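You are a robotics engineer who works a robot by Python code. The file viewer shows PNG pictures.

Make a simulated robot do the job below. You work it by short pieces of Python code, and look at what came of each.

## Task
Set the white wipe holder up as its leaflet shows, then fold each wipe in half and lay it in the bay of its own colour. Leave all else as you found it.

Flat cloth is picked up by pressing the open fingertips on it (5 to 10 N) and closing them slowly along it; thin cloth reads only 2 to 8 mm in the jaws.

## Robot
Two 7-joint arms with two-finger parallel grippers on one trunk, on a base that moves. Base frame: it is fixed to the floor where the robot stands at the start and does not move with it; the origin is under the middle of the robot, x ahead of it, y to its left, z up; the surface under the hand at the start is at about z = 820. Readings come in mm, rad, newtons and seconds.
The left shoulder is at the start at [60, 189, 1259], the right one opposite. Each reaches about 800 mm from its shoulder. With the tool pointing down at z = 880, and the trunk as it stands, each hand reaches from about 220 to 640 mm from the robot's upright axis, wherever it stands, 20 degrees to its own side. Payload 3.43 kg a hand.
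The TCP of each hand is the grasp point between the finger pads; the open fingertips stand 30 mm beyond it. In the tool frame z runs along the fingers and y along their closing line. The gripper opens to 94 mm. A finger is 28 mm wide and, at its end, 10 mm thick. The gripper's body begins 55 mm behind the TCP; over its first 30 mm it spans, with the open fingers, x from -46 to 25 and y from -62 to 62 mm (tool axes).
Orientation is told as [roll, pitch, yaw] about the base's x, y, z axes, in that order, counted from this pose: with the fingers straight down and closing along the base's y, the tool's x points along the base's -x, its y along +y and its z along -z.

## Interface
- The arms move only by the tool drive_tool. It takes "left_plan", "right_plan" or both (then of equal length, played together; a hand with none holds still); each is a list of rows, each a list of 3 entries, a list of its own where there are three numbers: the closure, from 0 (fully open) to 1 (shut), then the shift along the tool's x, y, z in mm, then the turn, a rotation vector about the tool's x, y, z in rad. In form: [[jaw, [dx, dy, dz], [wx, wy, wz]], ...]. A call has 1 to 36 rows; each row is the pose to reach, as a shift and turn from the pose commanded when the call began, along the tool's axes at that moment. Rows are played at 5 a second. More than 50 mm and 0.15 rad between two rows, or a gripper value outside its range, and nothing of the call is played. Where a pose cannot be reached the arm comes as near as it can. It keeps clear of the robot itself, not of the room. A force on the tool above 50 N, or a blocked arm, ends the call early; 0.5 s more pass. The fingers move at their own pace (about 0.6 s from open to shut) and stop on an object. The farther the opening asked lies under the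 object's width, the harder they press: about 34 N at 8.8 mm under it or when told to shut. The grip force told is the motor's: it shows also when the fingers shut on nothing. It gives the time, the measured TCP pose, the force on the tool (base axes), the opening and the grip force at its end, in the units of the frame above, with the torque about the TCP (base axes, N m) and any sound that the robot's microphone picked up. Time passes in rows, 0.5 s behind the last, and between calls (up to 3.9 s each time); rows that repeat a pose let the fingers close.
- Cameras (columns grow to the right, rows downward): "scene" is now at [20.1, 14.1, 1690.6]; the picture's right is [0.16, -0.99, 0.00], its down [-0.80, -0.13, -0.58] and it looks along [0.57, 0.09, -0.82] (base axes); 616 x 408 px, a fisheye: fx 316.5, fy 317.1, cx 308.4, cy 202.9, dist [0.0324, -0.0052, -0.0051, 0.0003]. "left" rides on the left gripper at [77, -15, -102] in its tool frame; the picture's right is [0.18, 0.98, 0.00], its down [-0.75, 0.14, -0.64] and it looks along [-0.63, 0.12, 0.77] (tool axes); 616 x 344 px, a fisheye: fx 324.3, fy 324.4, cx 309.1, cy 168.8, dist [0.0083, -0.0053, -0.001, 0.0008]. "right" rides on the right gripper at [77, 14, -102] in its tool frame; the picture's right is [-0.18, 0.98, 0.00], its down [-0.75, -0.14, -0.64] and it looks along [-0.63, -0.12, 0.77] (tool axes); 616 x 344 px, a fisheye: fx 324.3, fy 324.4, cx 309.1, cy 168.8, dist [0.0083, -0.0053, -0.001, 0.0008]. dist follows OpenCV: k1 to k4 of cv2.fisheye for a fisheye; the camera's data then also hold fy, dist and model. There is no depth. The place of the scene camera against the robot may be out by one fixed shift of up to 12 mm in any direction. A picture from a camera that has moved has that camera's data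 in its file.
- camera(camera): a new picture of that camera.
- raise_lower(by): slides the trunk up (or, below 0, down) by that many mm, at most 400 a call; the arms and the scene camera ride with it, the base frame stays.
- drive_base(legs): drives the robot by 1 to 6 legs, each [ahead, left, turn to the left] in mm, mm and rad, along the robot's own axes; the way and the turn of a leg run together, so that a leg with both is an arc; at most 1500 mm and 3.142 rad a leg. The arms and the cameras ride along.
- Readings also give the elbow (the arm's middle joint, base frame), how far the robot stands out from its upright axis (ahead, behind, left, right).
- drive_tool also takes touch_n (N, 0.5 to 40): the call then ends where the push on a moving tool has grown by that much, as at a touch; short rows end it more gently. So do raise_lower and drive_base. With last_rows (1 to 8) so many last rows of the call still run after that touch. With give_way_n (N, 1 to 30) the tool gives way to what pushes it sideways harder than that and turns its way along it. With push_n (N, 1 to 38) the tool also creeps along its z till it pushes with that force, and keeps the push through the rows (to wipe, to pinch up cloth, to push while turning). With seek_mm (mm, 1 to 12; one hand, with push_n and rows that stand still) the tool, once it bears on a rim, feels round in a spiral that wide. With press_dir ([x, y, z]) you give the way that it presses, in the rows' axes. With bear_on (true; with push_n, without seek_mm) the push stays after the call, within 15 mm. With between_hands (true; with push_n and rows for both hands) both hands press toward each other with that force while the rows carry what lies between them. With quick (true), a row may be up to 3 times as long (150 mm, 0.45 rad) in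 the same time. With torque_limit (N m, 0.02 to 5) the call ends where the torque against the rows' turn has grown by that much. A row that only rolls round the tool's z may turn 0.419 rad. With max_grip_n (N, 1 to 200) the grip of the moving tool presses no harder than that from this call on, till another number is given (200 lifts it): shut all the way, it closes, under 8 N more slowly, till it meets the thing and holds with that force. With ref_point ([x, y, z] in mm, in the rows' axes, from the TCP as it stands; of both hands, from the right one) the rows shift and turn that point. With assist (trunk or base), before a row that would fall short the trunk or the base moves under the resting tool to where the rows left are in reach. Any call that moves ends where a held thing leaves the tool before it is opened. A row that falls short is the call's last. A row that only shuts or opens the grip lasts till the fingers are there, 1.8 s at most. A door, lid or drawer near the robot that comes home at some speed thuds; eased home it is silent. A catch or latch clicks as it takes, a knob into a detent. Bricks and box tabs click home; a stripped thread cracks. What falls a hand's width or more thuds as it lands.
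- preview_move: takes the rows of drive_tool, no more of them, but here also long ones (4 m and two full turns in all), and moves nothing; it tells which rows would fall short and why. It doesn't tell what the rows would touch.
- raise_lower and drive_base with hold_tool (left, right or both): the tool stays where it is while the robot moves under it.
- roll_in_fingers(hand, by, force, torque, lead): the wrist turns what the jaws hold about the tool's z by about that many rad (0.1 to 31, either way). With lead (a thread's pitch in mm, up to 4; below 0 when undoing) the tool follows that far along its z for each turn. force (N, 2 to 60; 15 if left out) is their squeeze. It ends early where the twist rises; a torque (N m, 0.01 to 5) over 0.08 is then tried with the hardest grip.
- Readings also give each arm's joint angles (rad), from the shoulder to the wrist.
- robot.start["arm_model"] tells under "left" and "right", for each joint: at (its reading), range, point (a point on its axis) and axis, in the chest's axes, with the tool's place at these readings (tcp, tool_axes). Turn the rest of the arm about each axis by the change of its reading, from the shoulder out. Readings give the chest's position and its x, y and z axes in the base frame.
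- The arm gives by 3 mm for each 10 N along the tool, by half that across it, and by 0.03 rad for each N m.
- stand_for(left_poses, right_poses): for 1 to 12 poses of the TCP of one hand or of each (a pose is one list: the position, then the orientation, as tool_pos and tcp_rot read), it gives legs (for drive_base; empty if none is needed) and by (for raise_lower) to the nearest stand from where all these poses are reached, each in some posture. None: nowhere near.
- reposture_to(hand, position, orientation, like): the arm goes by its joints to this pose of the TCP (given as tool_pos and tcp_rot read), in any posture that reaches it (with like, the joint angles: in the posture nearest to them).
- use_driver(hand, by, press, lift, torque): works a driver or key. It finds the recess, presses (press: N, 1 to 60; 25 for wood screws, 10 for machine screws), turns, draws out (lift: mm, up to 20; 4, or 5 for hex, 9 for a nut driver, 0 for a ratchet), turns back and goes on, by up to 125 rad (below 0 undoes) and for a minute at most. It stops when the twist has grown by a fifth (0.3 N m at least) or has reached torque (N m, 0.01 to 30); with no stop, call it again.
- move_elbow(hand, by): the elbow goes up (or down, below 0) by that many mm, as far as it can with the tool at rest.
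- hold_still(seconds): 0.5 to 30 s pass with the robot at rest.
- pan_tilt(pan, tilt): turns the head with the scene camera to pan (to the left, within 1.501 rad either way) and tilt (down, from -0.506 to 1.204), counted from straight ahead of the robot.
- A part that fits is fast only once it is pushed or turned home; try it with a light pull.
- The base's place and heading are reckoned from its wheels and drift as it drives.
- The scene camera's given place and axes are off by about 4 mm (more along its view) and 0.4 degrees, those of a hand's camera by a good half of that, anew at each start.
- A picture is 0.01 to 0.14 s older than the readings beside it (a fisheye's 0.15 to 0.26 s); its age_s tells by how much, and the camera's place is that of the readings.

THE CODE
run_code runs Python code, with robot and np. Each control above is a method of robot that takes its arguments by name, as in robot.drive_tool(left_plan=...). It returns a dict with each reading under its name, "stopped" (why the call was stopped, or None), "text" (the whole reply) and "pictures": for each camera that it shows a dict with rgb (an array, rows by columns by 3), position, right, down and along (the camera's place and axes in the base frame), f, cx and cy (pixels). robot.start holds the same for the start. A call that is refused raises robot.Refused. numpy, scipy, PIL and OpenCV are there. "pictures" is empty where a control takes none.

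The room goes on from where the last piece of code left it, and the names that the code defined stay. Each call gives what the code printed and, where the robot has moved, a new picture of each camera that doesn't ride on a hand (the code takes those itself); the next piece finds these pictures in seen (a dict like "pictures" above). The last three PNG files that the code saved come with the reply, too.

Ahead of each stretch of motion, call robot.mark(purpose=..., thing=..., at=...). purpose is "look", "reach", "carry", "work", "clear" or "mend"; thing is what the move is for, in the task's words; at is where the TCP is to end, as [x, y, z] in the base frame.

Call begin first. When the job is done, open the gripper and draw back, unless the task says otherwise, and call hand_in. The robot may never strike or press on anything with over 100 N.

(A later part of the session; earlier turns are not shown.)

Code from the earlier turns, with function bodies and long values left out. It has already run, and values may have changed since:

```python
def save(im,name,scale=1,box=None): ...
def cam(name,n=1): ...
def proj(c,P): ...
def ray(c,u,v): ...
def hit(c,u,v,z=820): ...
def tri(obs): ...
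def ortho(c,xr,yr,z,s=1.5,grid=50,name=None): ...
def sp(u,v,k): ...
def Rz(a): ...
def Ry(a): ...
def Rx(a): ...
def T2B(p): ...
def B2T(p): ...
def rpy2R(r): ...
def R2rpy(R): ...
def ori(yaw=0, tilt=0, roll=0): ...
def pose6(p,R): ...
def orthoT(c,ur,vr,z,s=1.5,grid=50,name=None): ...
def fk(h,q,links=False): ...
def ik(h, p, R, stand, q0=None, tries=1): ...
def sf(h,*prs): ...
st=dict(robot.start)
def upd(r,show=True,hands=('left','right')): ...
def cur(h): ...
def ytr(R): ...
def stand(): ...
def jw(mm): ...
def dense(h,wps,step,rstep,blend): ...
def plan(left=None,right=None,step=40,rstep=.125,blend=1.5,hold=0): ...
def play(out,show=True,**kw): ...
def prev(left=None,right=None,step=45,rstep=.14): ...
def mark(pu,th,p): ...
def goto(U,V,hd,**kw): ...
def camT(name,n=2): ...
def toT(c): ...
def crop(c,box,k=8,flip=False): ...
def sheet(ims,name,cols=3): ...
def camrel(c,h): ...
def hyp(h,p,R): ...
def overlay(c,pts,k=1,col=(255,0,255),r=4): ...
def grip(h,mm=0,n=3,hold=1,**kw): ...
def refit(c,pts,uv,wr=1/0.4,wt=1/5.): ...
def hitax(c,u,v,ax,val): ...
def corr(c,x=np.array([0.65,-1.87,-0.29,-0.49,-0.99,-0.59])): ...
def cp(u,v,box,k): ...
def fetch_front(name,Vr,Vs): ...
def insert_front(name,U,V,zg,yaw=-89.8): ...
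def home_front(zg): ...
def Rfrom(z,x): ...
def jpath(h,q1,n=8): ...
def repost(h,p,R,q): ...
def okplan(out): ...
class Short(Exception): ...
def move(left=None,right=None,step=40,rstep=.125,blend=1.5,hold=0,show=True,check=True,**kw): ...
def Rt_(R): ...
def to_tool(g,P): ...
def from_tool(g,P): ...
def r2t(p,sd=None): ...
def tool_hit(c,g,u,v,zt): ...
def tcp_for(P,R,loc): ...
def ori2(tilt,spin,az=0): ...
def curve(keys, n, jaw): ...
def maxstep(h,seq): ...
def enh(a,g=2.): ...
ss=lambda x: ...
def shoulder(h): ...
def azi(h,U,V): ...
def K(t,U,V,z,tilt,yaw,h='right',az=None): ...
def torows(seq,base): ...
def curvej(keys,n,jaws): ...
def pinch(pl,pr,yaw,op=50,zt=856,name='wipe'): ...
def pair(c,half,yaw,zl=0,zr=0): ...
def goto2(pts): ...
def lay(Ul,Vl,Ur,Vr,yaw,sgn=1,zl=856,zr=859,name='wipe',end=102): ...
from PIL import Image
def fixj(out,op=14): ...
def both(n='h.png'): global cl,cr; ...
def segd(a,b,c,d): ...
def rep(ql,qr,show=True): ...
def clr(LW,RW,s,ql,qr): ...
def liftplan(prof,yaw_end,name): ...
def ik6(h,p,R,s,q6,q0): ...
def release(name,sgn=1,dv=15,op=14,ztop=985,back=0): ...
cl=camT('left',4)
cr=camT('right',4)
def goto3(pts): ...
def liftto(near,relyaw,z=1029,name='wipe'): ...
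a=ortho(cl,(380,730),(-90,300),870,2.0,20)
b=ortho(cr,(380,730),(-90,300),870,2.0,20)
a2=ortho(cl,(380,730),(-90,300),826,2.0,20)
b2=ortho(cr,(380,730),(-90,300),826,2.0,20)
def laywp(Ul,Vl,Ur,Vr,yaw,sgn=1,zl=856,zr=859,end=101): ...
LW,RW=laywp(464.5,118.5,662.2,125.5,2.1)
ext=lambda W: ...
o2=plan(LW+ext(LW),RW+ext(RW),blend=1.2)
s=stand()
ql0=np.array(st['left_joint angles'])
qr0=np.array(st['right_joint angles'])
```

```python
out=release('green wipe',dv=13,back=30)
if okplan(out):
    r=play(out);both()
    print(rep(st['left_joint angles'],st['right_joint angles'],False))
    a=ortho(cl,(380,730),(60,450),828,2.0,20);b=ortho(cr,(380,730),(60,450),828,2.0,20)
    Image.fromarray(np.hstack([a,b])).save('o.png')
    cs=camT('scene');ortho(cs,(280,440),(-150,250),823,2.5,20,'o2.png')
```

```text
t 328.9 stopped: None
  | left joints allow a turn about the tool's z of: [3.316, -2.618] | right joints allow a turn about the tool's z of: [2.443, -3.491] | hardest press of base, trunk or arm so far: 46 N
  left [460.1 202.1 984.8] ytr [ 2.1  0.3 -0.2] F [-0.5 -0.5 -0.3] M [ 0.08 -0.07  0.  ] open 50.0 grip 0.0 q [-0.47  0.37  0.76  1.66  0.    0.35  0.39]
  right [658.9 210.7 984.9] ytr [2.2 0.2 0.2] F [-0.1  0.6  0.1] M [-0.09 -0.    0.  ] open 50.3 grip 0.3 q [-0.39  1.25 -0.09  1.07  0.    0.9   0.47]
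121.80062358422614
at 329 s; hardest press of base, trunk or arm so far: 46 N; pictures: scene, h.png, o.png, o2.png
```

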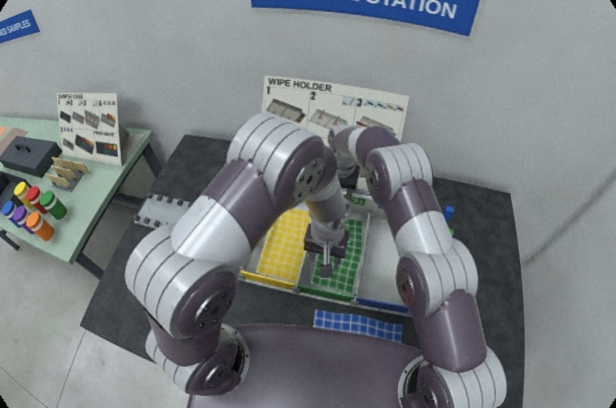

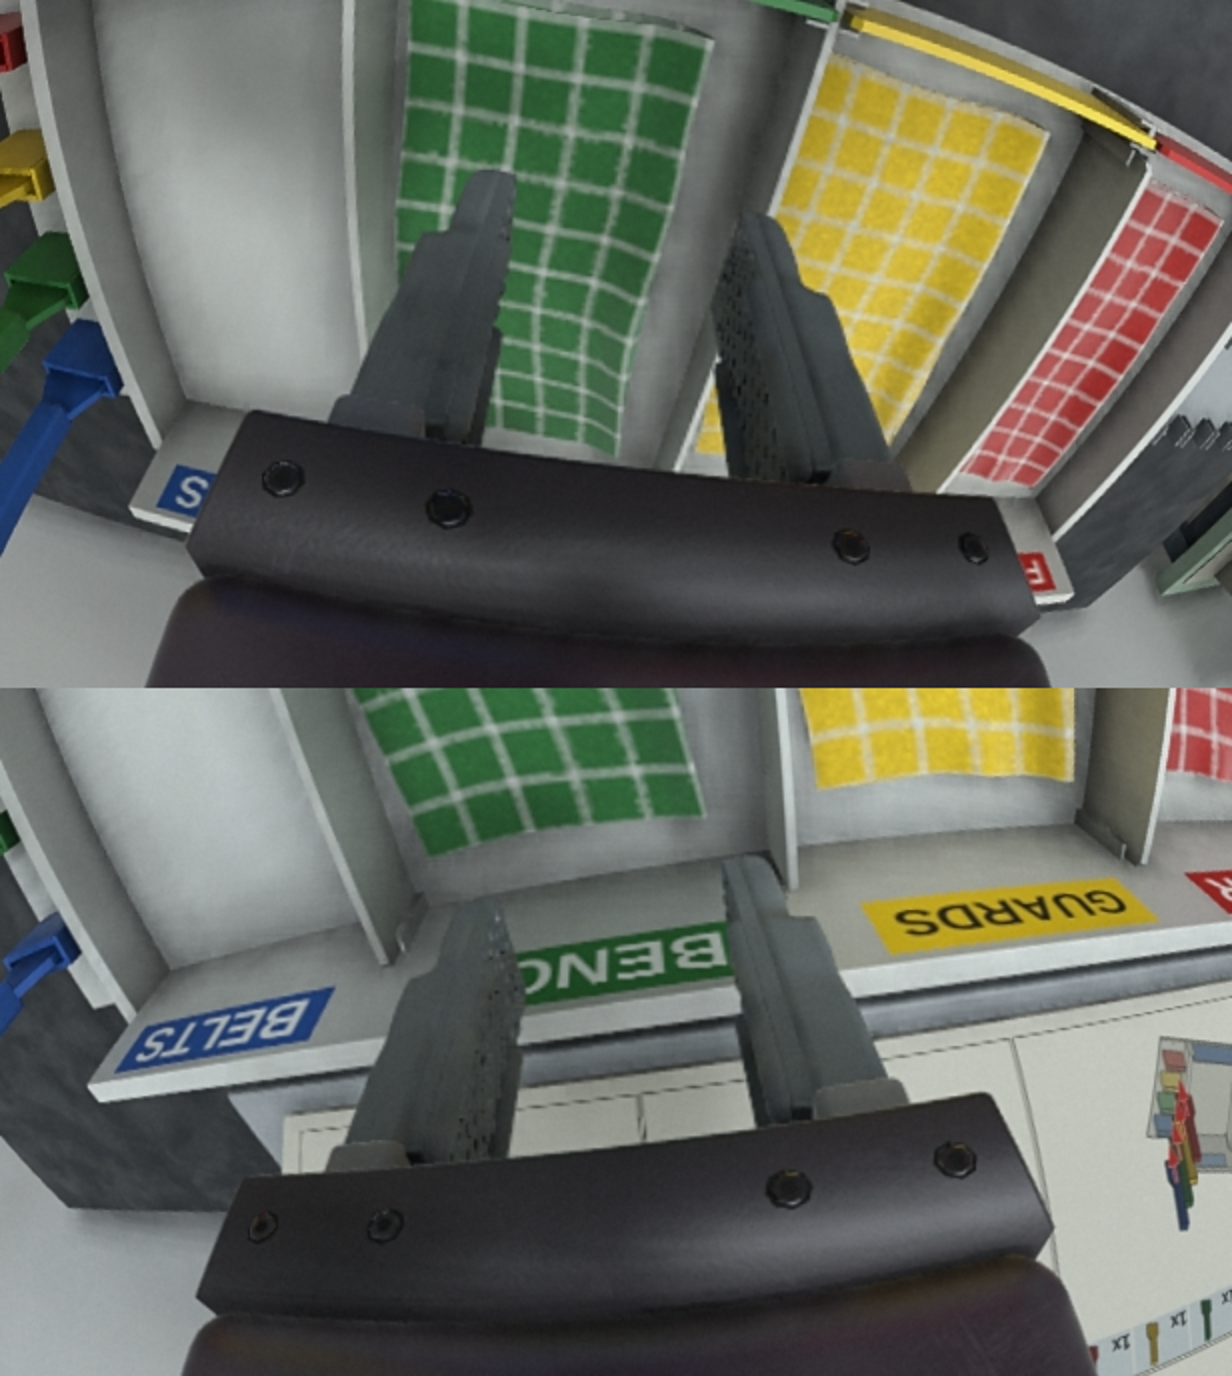

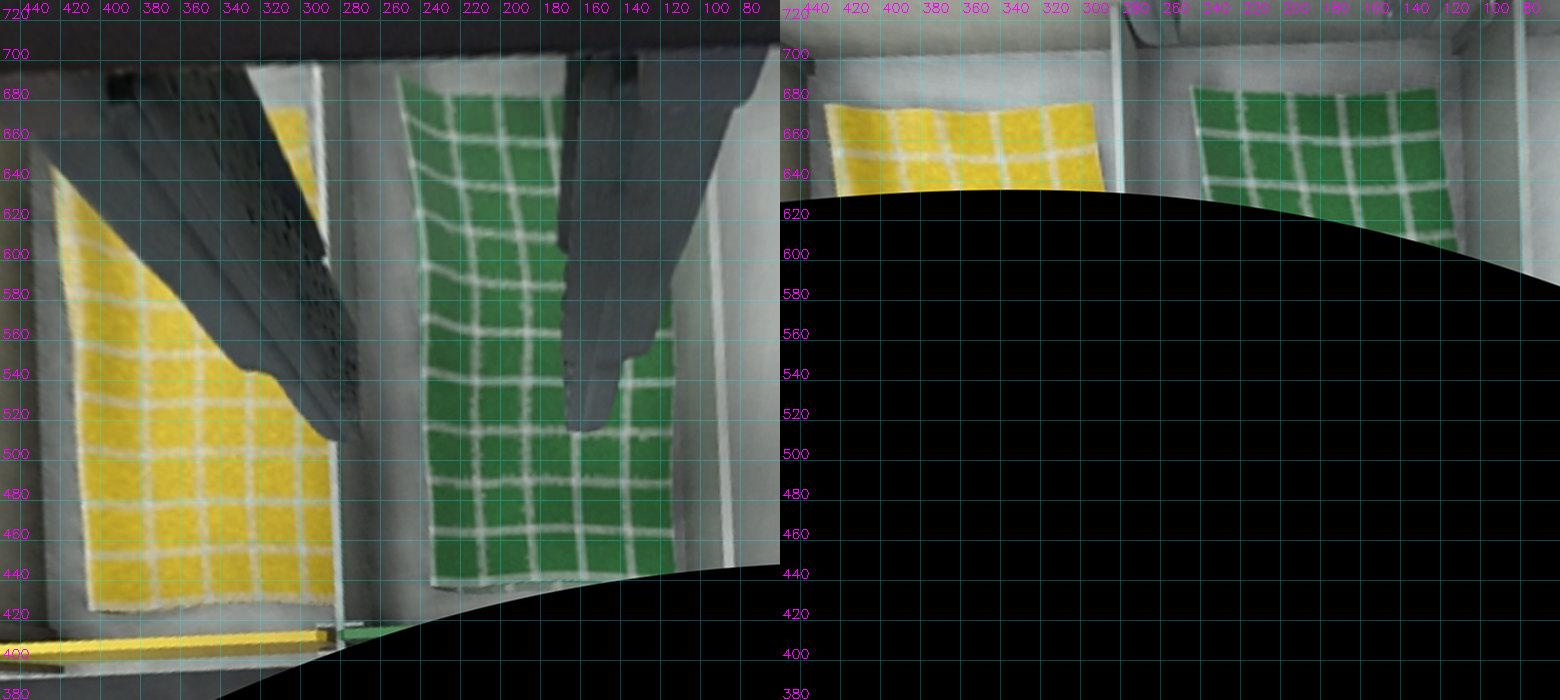

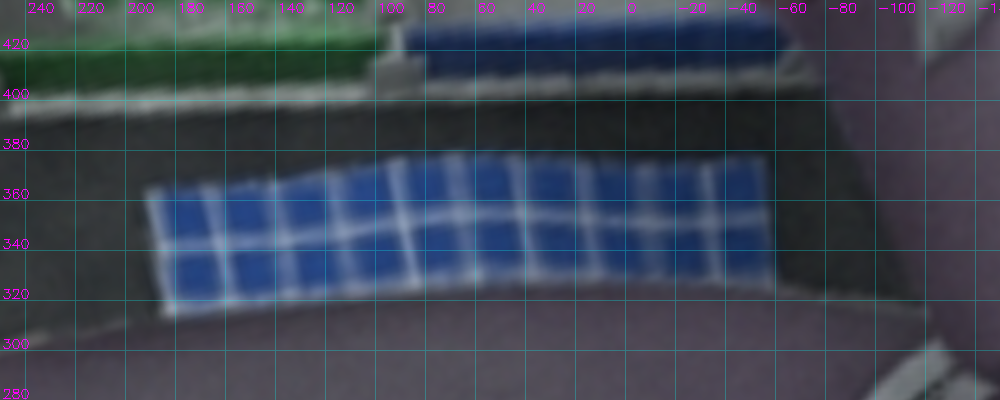

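```python
mark('reach','blue wipe',(174,80,985))
goto3([(-185,6,None)])
both()
a=ortho(cl,(90,410),(-90,220),823,2.5,20);b=ortho(cr,(90,410),(-90,220),823,2.5,20)
Image.fromarray(np.hstack([a,b])).save('o.png')
cs=camT('scene');ortho(cs,(90,410),(-90,220),823,2.5,20,'o2.png')
```

```text
t 331.6 stopped: None
  | hardest press of base, trunk or arm so far: 46 N
  left [174.6  80.6 984.8] ytr [ 2.4  0.2 -0.3] F [-0.6 -0.2  0. ] M [ 0.05 -0.08  0.  ] open 50.0 grip 0.0 q [-0.47  0.37  0.76  1.66  0.    0.35  0.38]
  right [372.7  89.7 984.7] ytr [2.5 0.2 0.1] F [0.3 0.4 0.4] M [-0.06  0.03  0.  ] open 50.3 grip 0.0 q [-0.39  1.25 -0.09  1.07  0.    0.9   0.47]
stand [-186.6    1.9    6.9 1248.2]
at 332 s; hardest press of base, trunk or arm so far: 46 N; pictures: scene, h.png, o.png, o2.png
```

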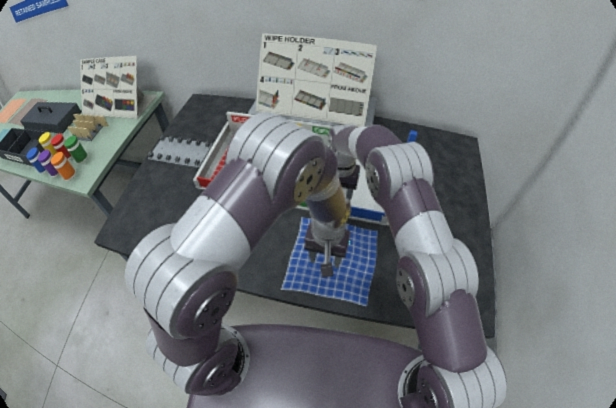

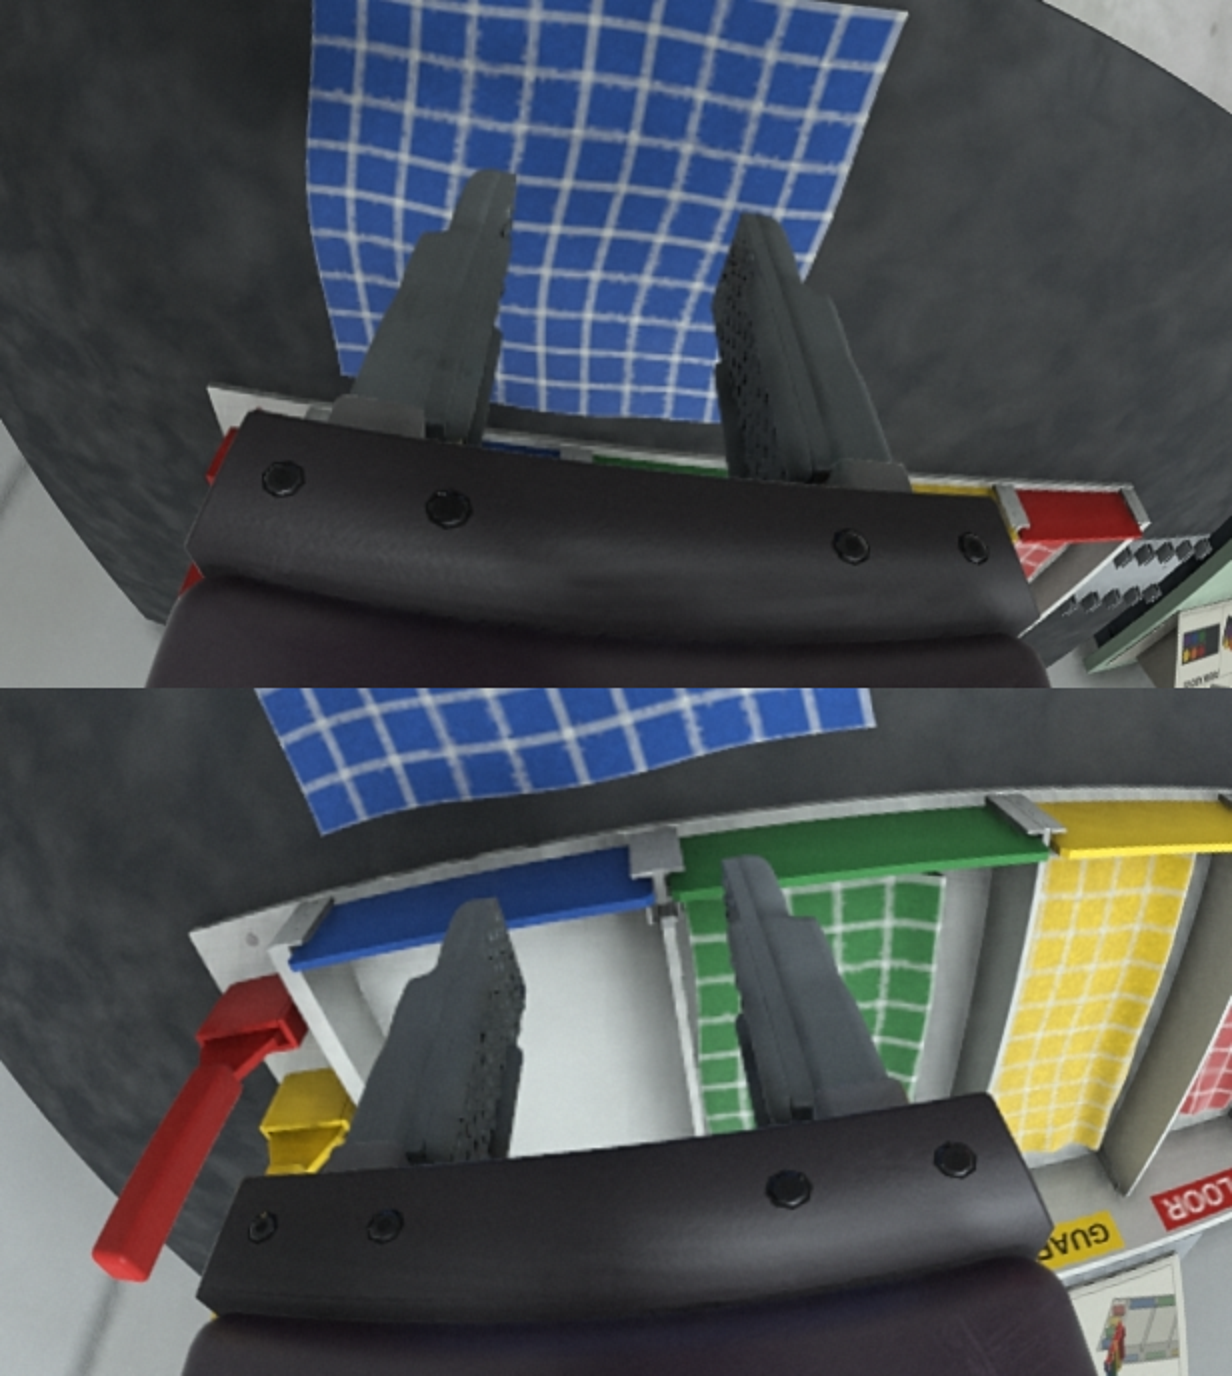

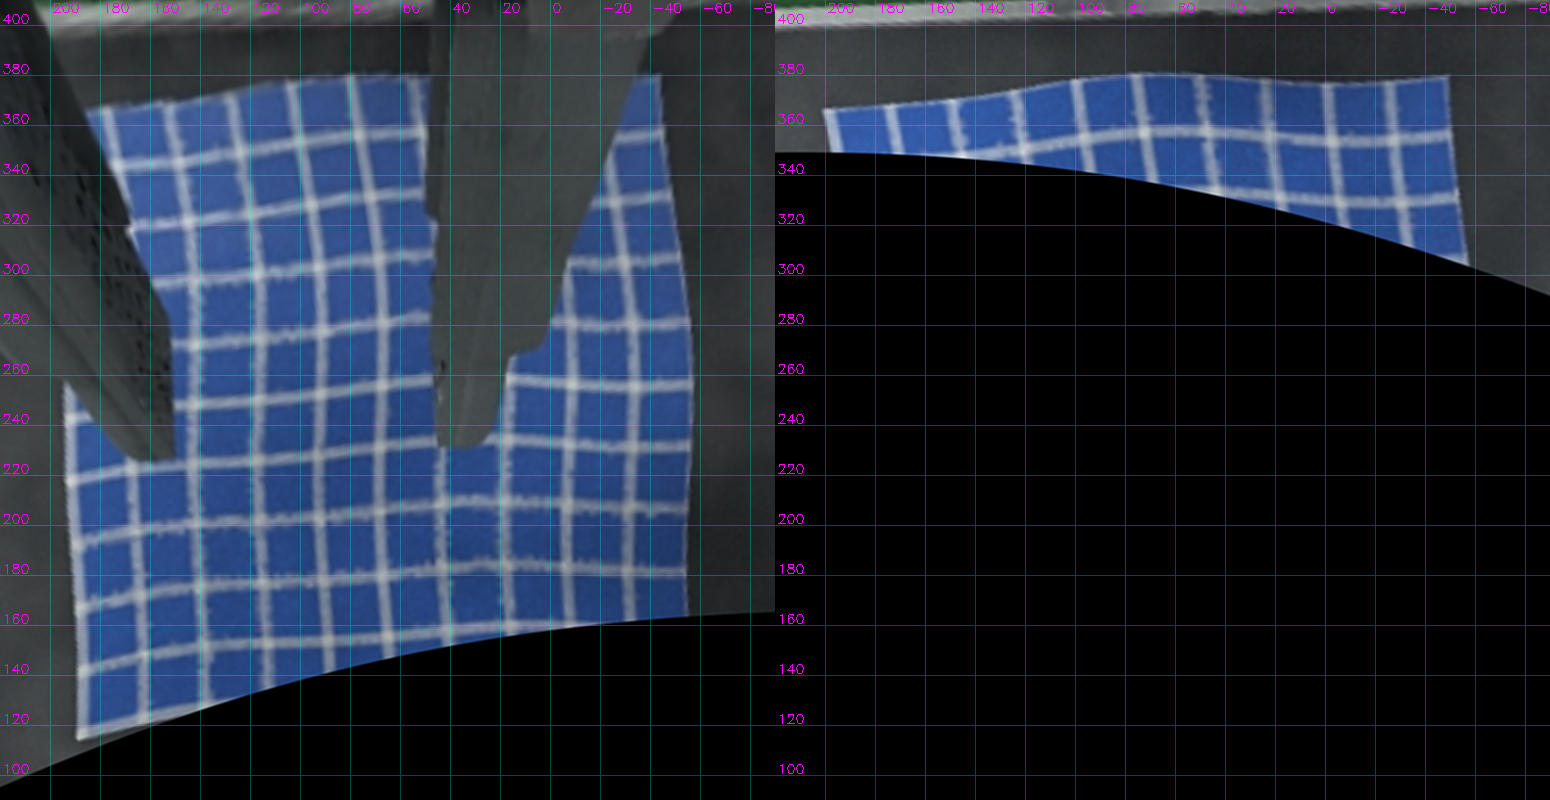

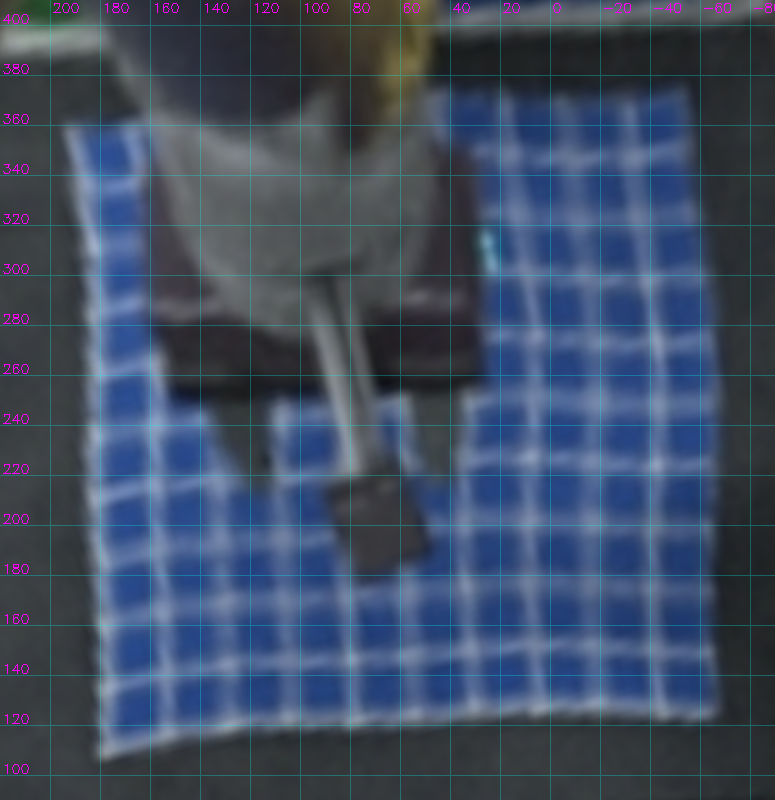

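```python
R=ori(2.7);pl=(156,66.8);pr=(354.5,74)
mark('reach','blue wipe',(*pl,856))
move(left=[((*pl,905),R,50,35),((*pl,870),R,50,22),((*pl,857),R,50,8)],right=[((*pr,905),R,50,35),((*pr,870),R,50,22),((*pr,857),R,50,8)],blend=1)
print(rep(st['left_joint angles'],st['right_joint angles'],False))
both()
a=ortho(cl,(90,410),(-90,220),823,2.5,20);b=ortho(cr,(90,410),(-90,220),823,2.5,20)
Image.fromarray(np.hstack([a,b])).save('o.png')
```

```text
t 333.4 stopped: None
  | left joints allow a turn about the tool's z of: [3.665, -2.443] | right joints allow a turn about the tool's z of: [2.443, -3.316] | hardest press of base, trunk or arm so far: 46 N
  left [156.   66.5 857. ] ytr [ 2.5 -0.  -0.1] F [-0.3 -0.1  0.2] M [ 0.02 -0.04  0.  ] open 50.0 grip 0.0 q [-0.53  0.74  0.86  1.43  0.01  0.12  0.44]
  right [354.   73.8 856.7] ytr [ 2.5 -0.1  0. ] F [0.3 0.3 0.4] M [-0.04  0.04 -0.01] open 50.3 grip 0.1 q [-0.38  1.47 -0.01  0.97  0.    0.71  0.46]
105.17463709335834
at 333 s; hardest press of base, trunk or arm so far: 46 N; pictures: scene, h.png, o.png
```

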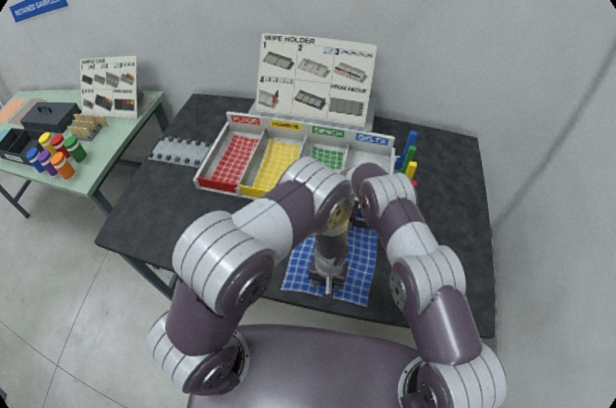

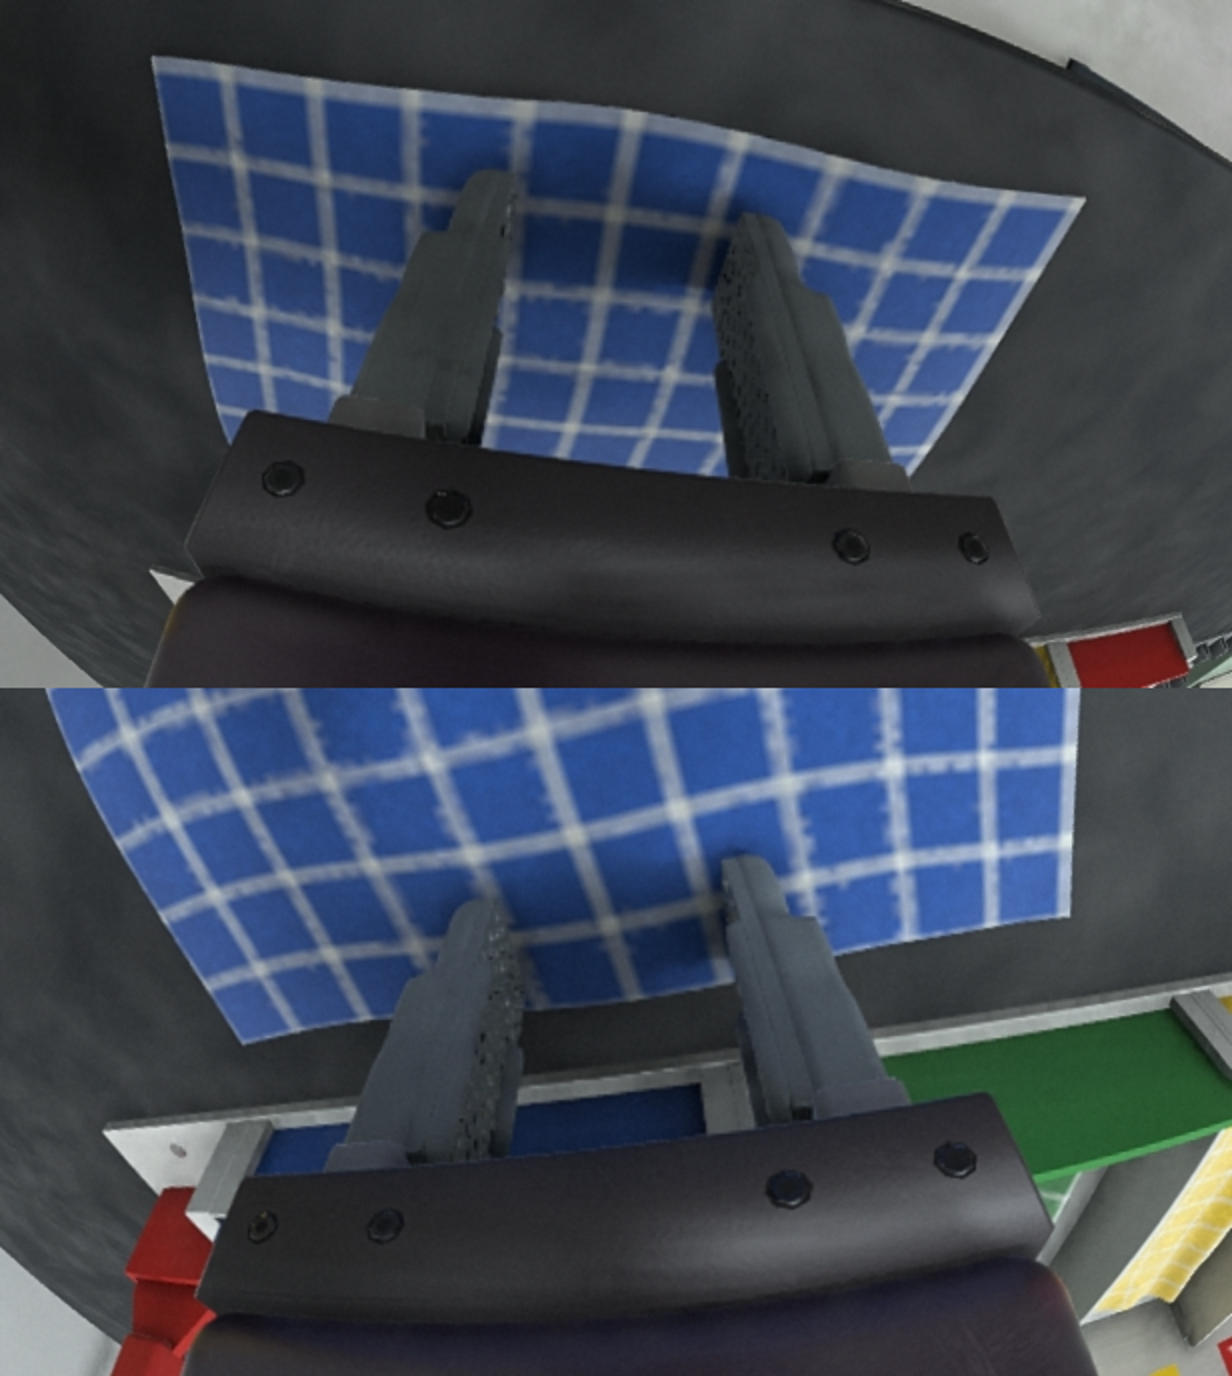

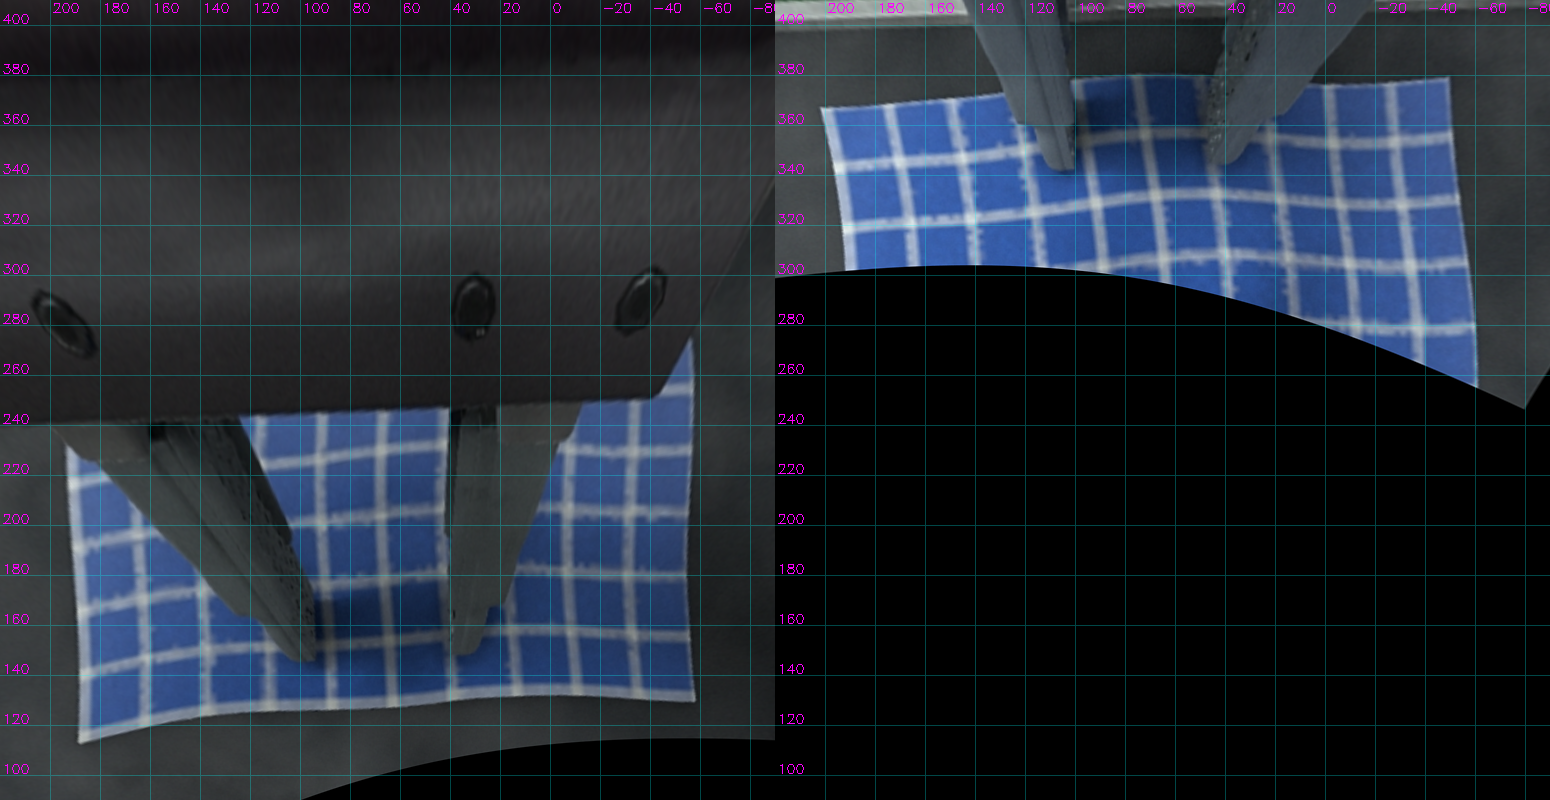

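```python
mark('work','blue wipe',(156,66.5,852))
js=[50]*5+list(np.linspace(50,0,13)[1:])+[0]*2
r=play({h:[(*cur(h),jw(j)) for j in js] for h in('left','right')},push_n=7)
both()
```

```text
t 339.9 stopped: None
  | left joints allow a turn about the tool's z of: [3.665, -2.443] | right joints allow a turn about the tool's z of: [2.443, -3.316] | hardest press of base, trunk or arm so far: 46 N
  left [156.4  66.2 849.9] ytr [ 2.5  0.2 -0.1] F [-0.5 -1.   6. ] M [-0.01  0.02  0.  ] open 2.2 grip 33.7 q [-0.53  0.77  0.84  1.42  0.    0.11  0.45]
  right [355.   75.  853.4] ytr [2.6 0.2 0.4] F [-1.5  1.5  8.4] M [-0.01  0.01  0.01] open 2.2 grip 34.2 q [-0.38  1.49 -0.01  0.95  0.    0.71  0.45]
at 340 s; hardest press of base, trunk or arm so far: 46 N; pictures: scene, h.png
```

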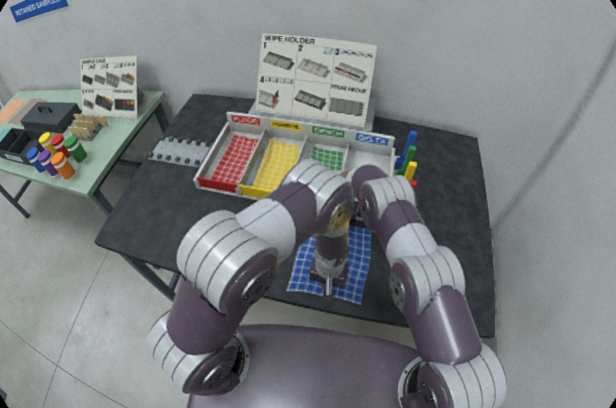

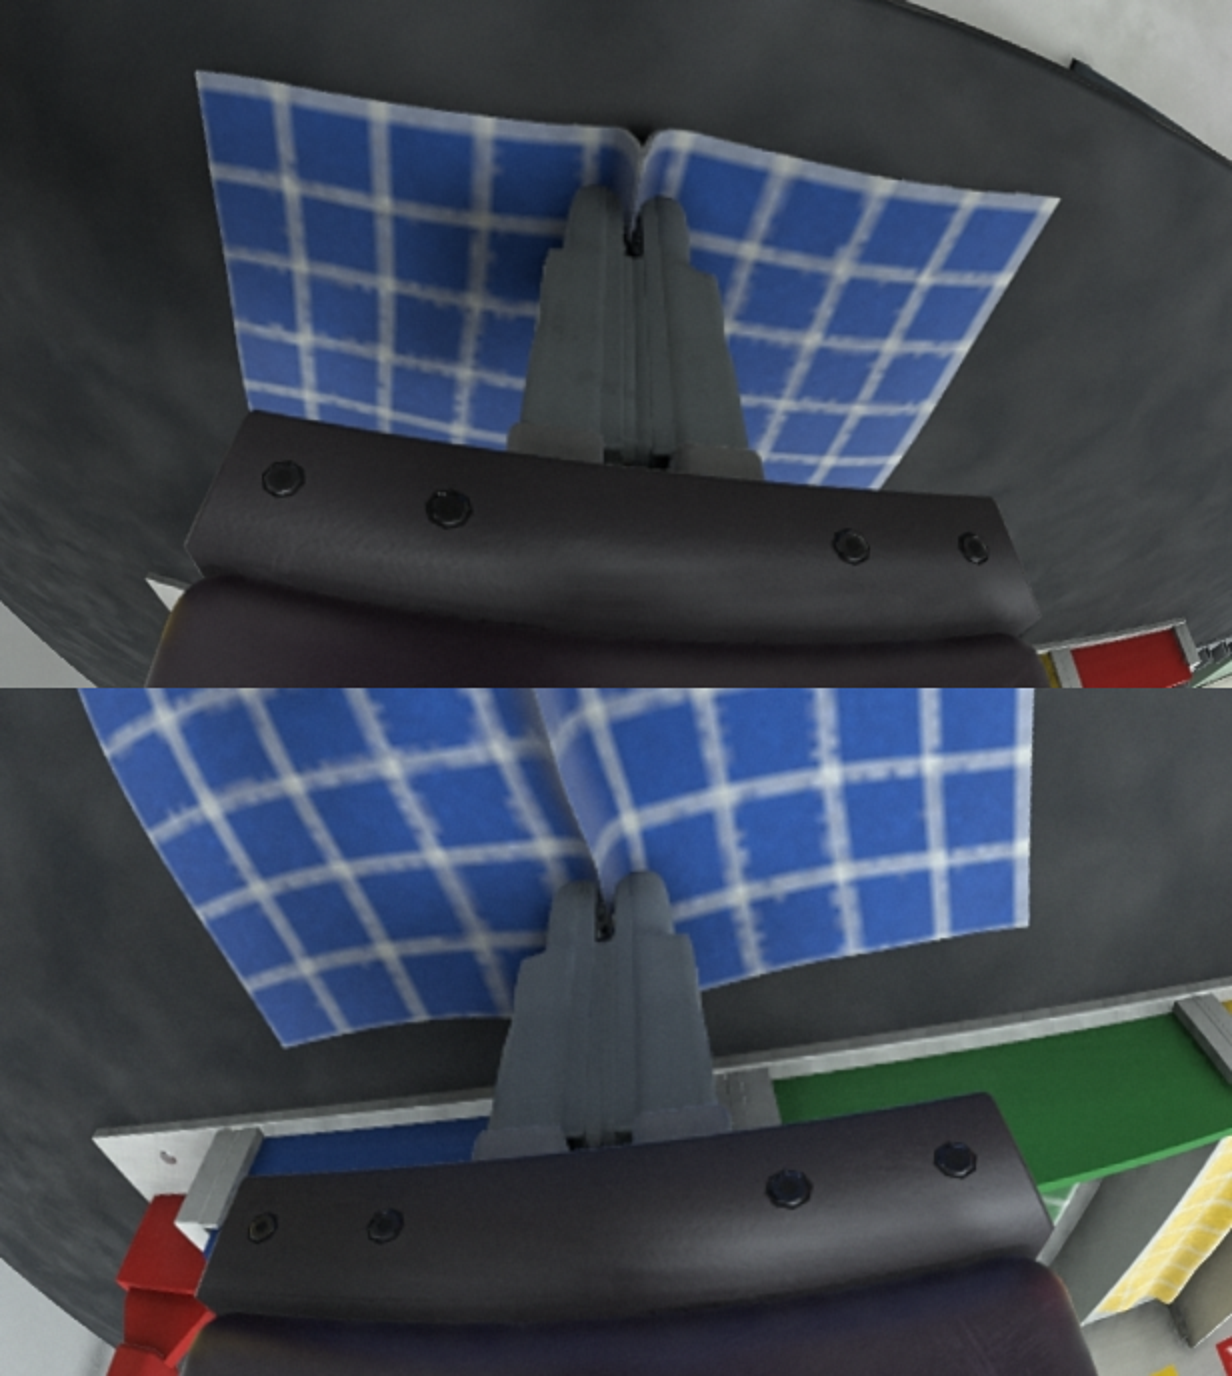

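```python
r=liftto((350,-36),-4.5,z=1031,name='blue wipe')
both('h0.png')
pl,_=cur('left');s=stand()
if st['left_opening']>1.5 and st['right_opening']>1.5:
    mark('carry','blue wipe',(468,-38,1028))
    goto3([(s[0]+(468-pl[0])/1.01,s[1]+(-38-pl[1]),None)])
    both()
    a=ortho(cl,(380,730),(-150,240),868,2.0,20);b=ortho(cr,(380,730),(-150,240),868,2.0,20)
    a2=ortho(cl,(380,730),(-150,240),826,2.0,20);b2=ortho(cr,(380,730),(-150,240),826,2.0,20)
    Image.fromarray(np.vstack([np.hstack([a,b]),np.hstack([a2,b2])])).save('o.png')
```

```text
t 342.9 stopped: None
  | left joints allow a turn about the tool's z of: [3.491, -2.269] | right joints allow a turn about the tool's z of: [2.618, -3.316] | hardest press of base, trunk or arm so far: 46 N
  left [ 165.3    8.2 1027.2] ytr [ 2.5  0.1 -0.1] F [-0.1 -0.2 -0.2] M [ 0.02 -0.05  0.  ] open 2.2 grip 34.0 q [-0.66  0.34  0.66  1.64 -0.    0.5   0.59]
  right [ 362.4   16.2 1029.3] ytr [ 2.6 -0.2 -0.3] F [-0.1  0.4 -0.1] M [-0.07  0.03 -0.02] open 2.2 grip 34.2 q [-0.27  0.98  0.02  1.32 -0.    0.83  0.35]
t 346.3 stopped: None
  | hardest press of base, trunk or arm so far: 46 N
  left [ 461.5  -38.5 1026.9] ytr [ 2.7 -0.4  0.2] F [ 0.2 -0.4 -0.1] M [ 0.05 -0.03  0.  ] open 2.2 grip 34.0 q [-0.66  0.35  0.66  1.63 -0.    0.51  0.59]
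  right [ 658.8  -29.4 1028.3] ytr [ 2.9 -0.3 -0.2] F [-0.3  0.5  0.2] M [-0.09  0.04 -0.02] open 2.2 grip 34.0 q [-0.27  0.98  0.02  1.32 -0.    0.83  0.35]
stand [ 107.3  -43.4    7.1 1248.2]
at 347 s; hardest press of base, trunk or arm so far: 46 N; pictures: scene, h0.png, h.png, o.png
```

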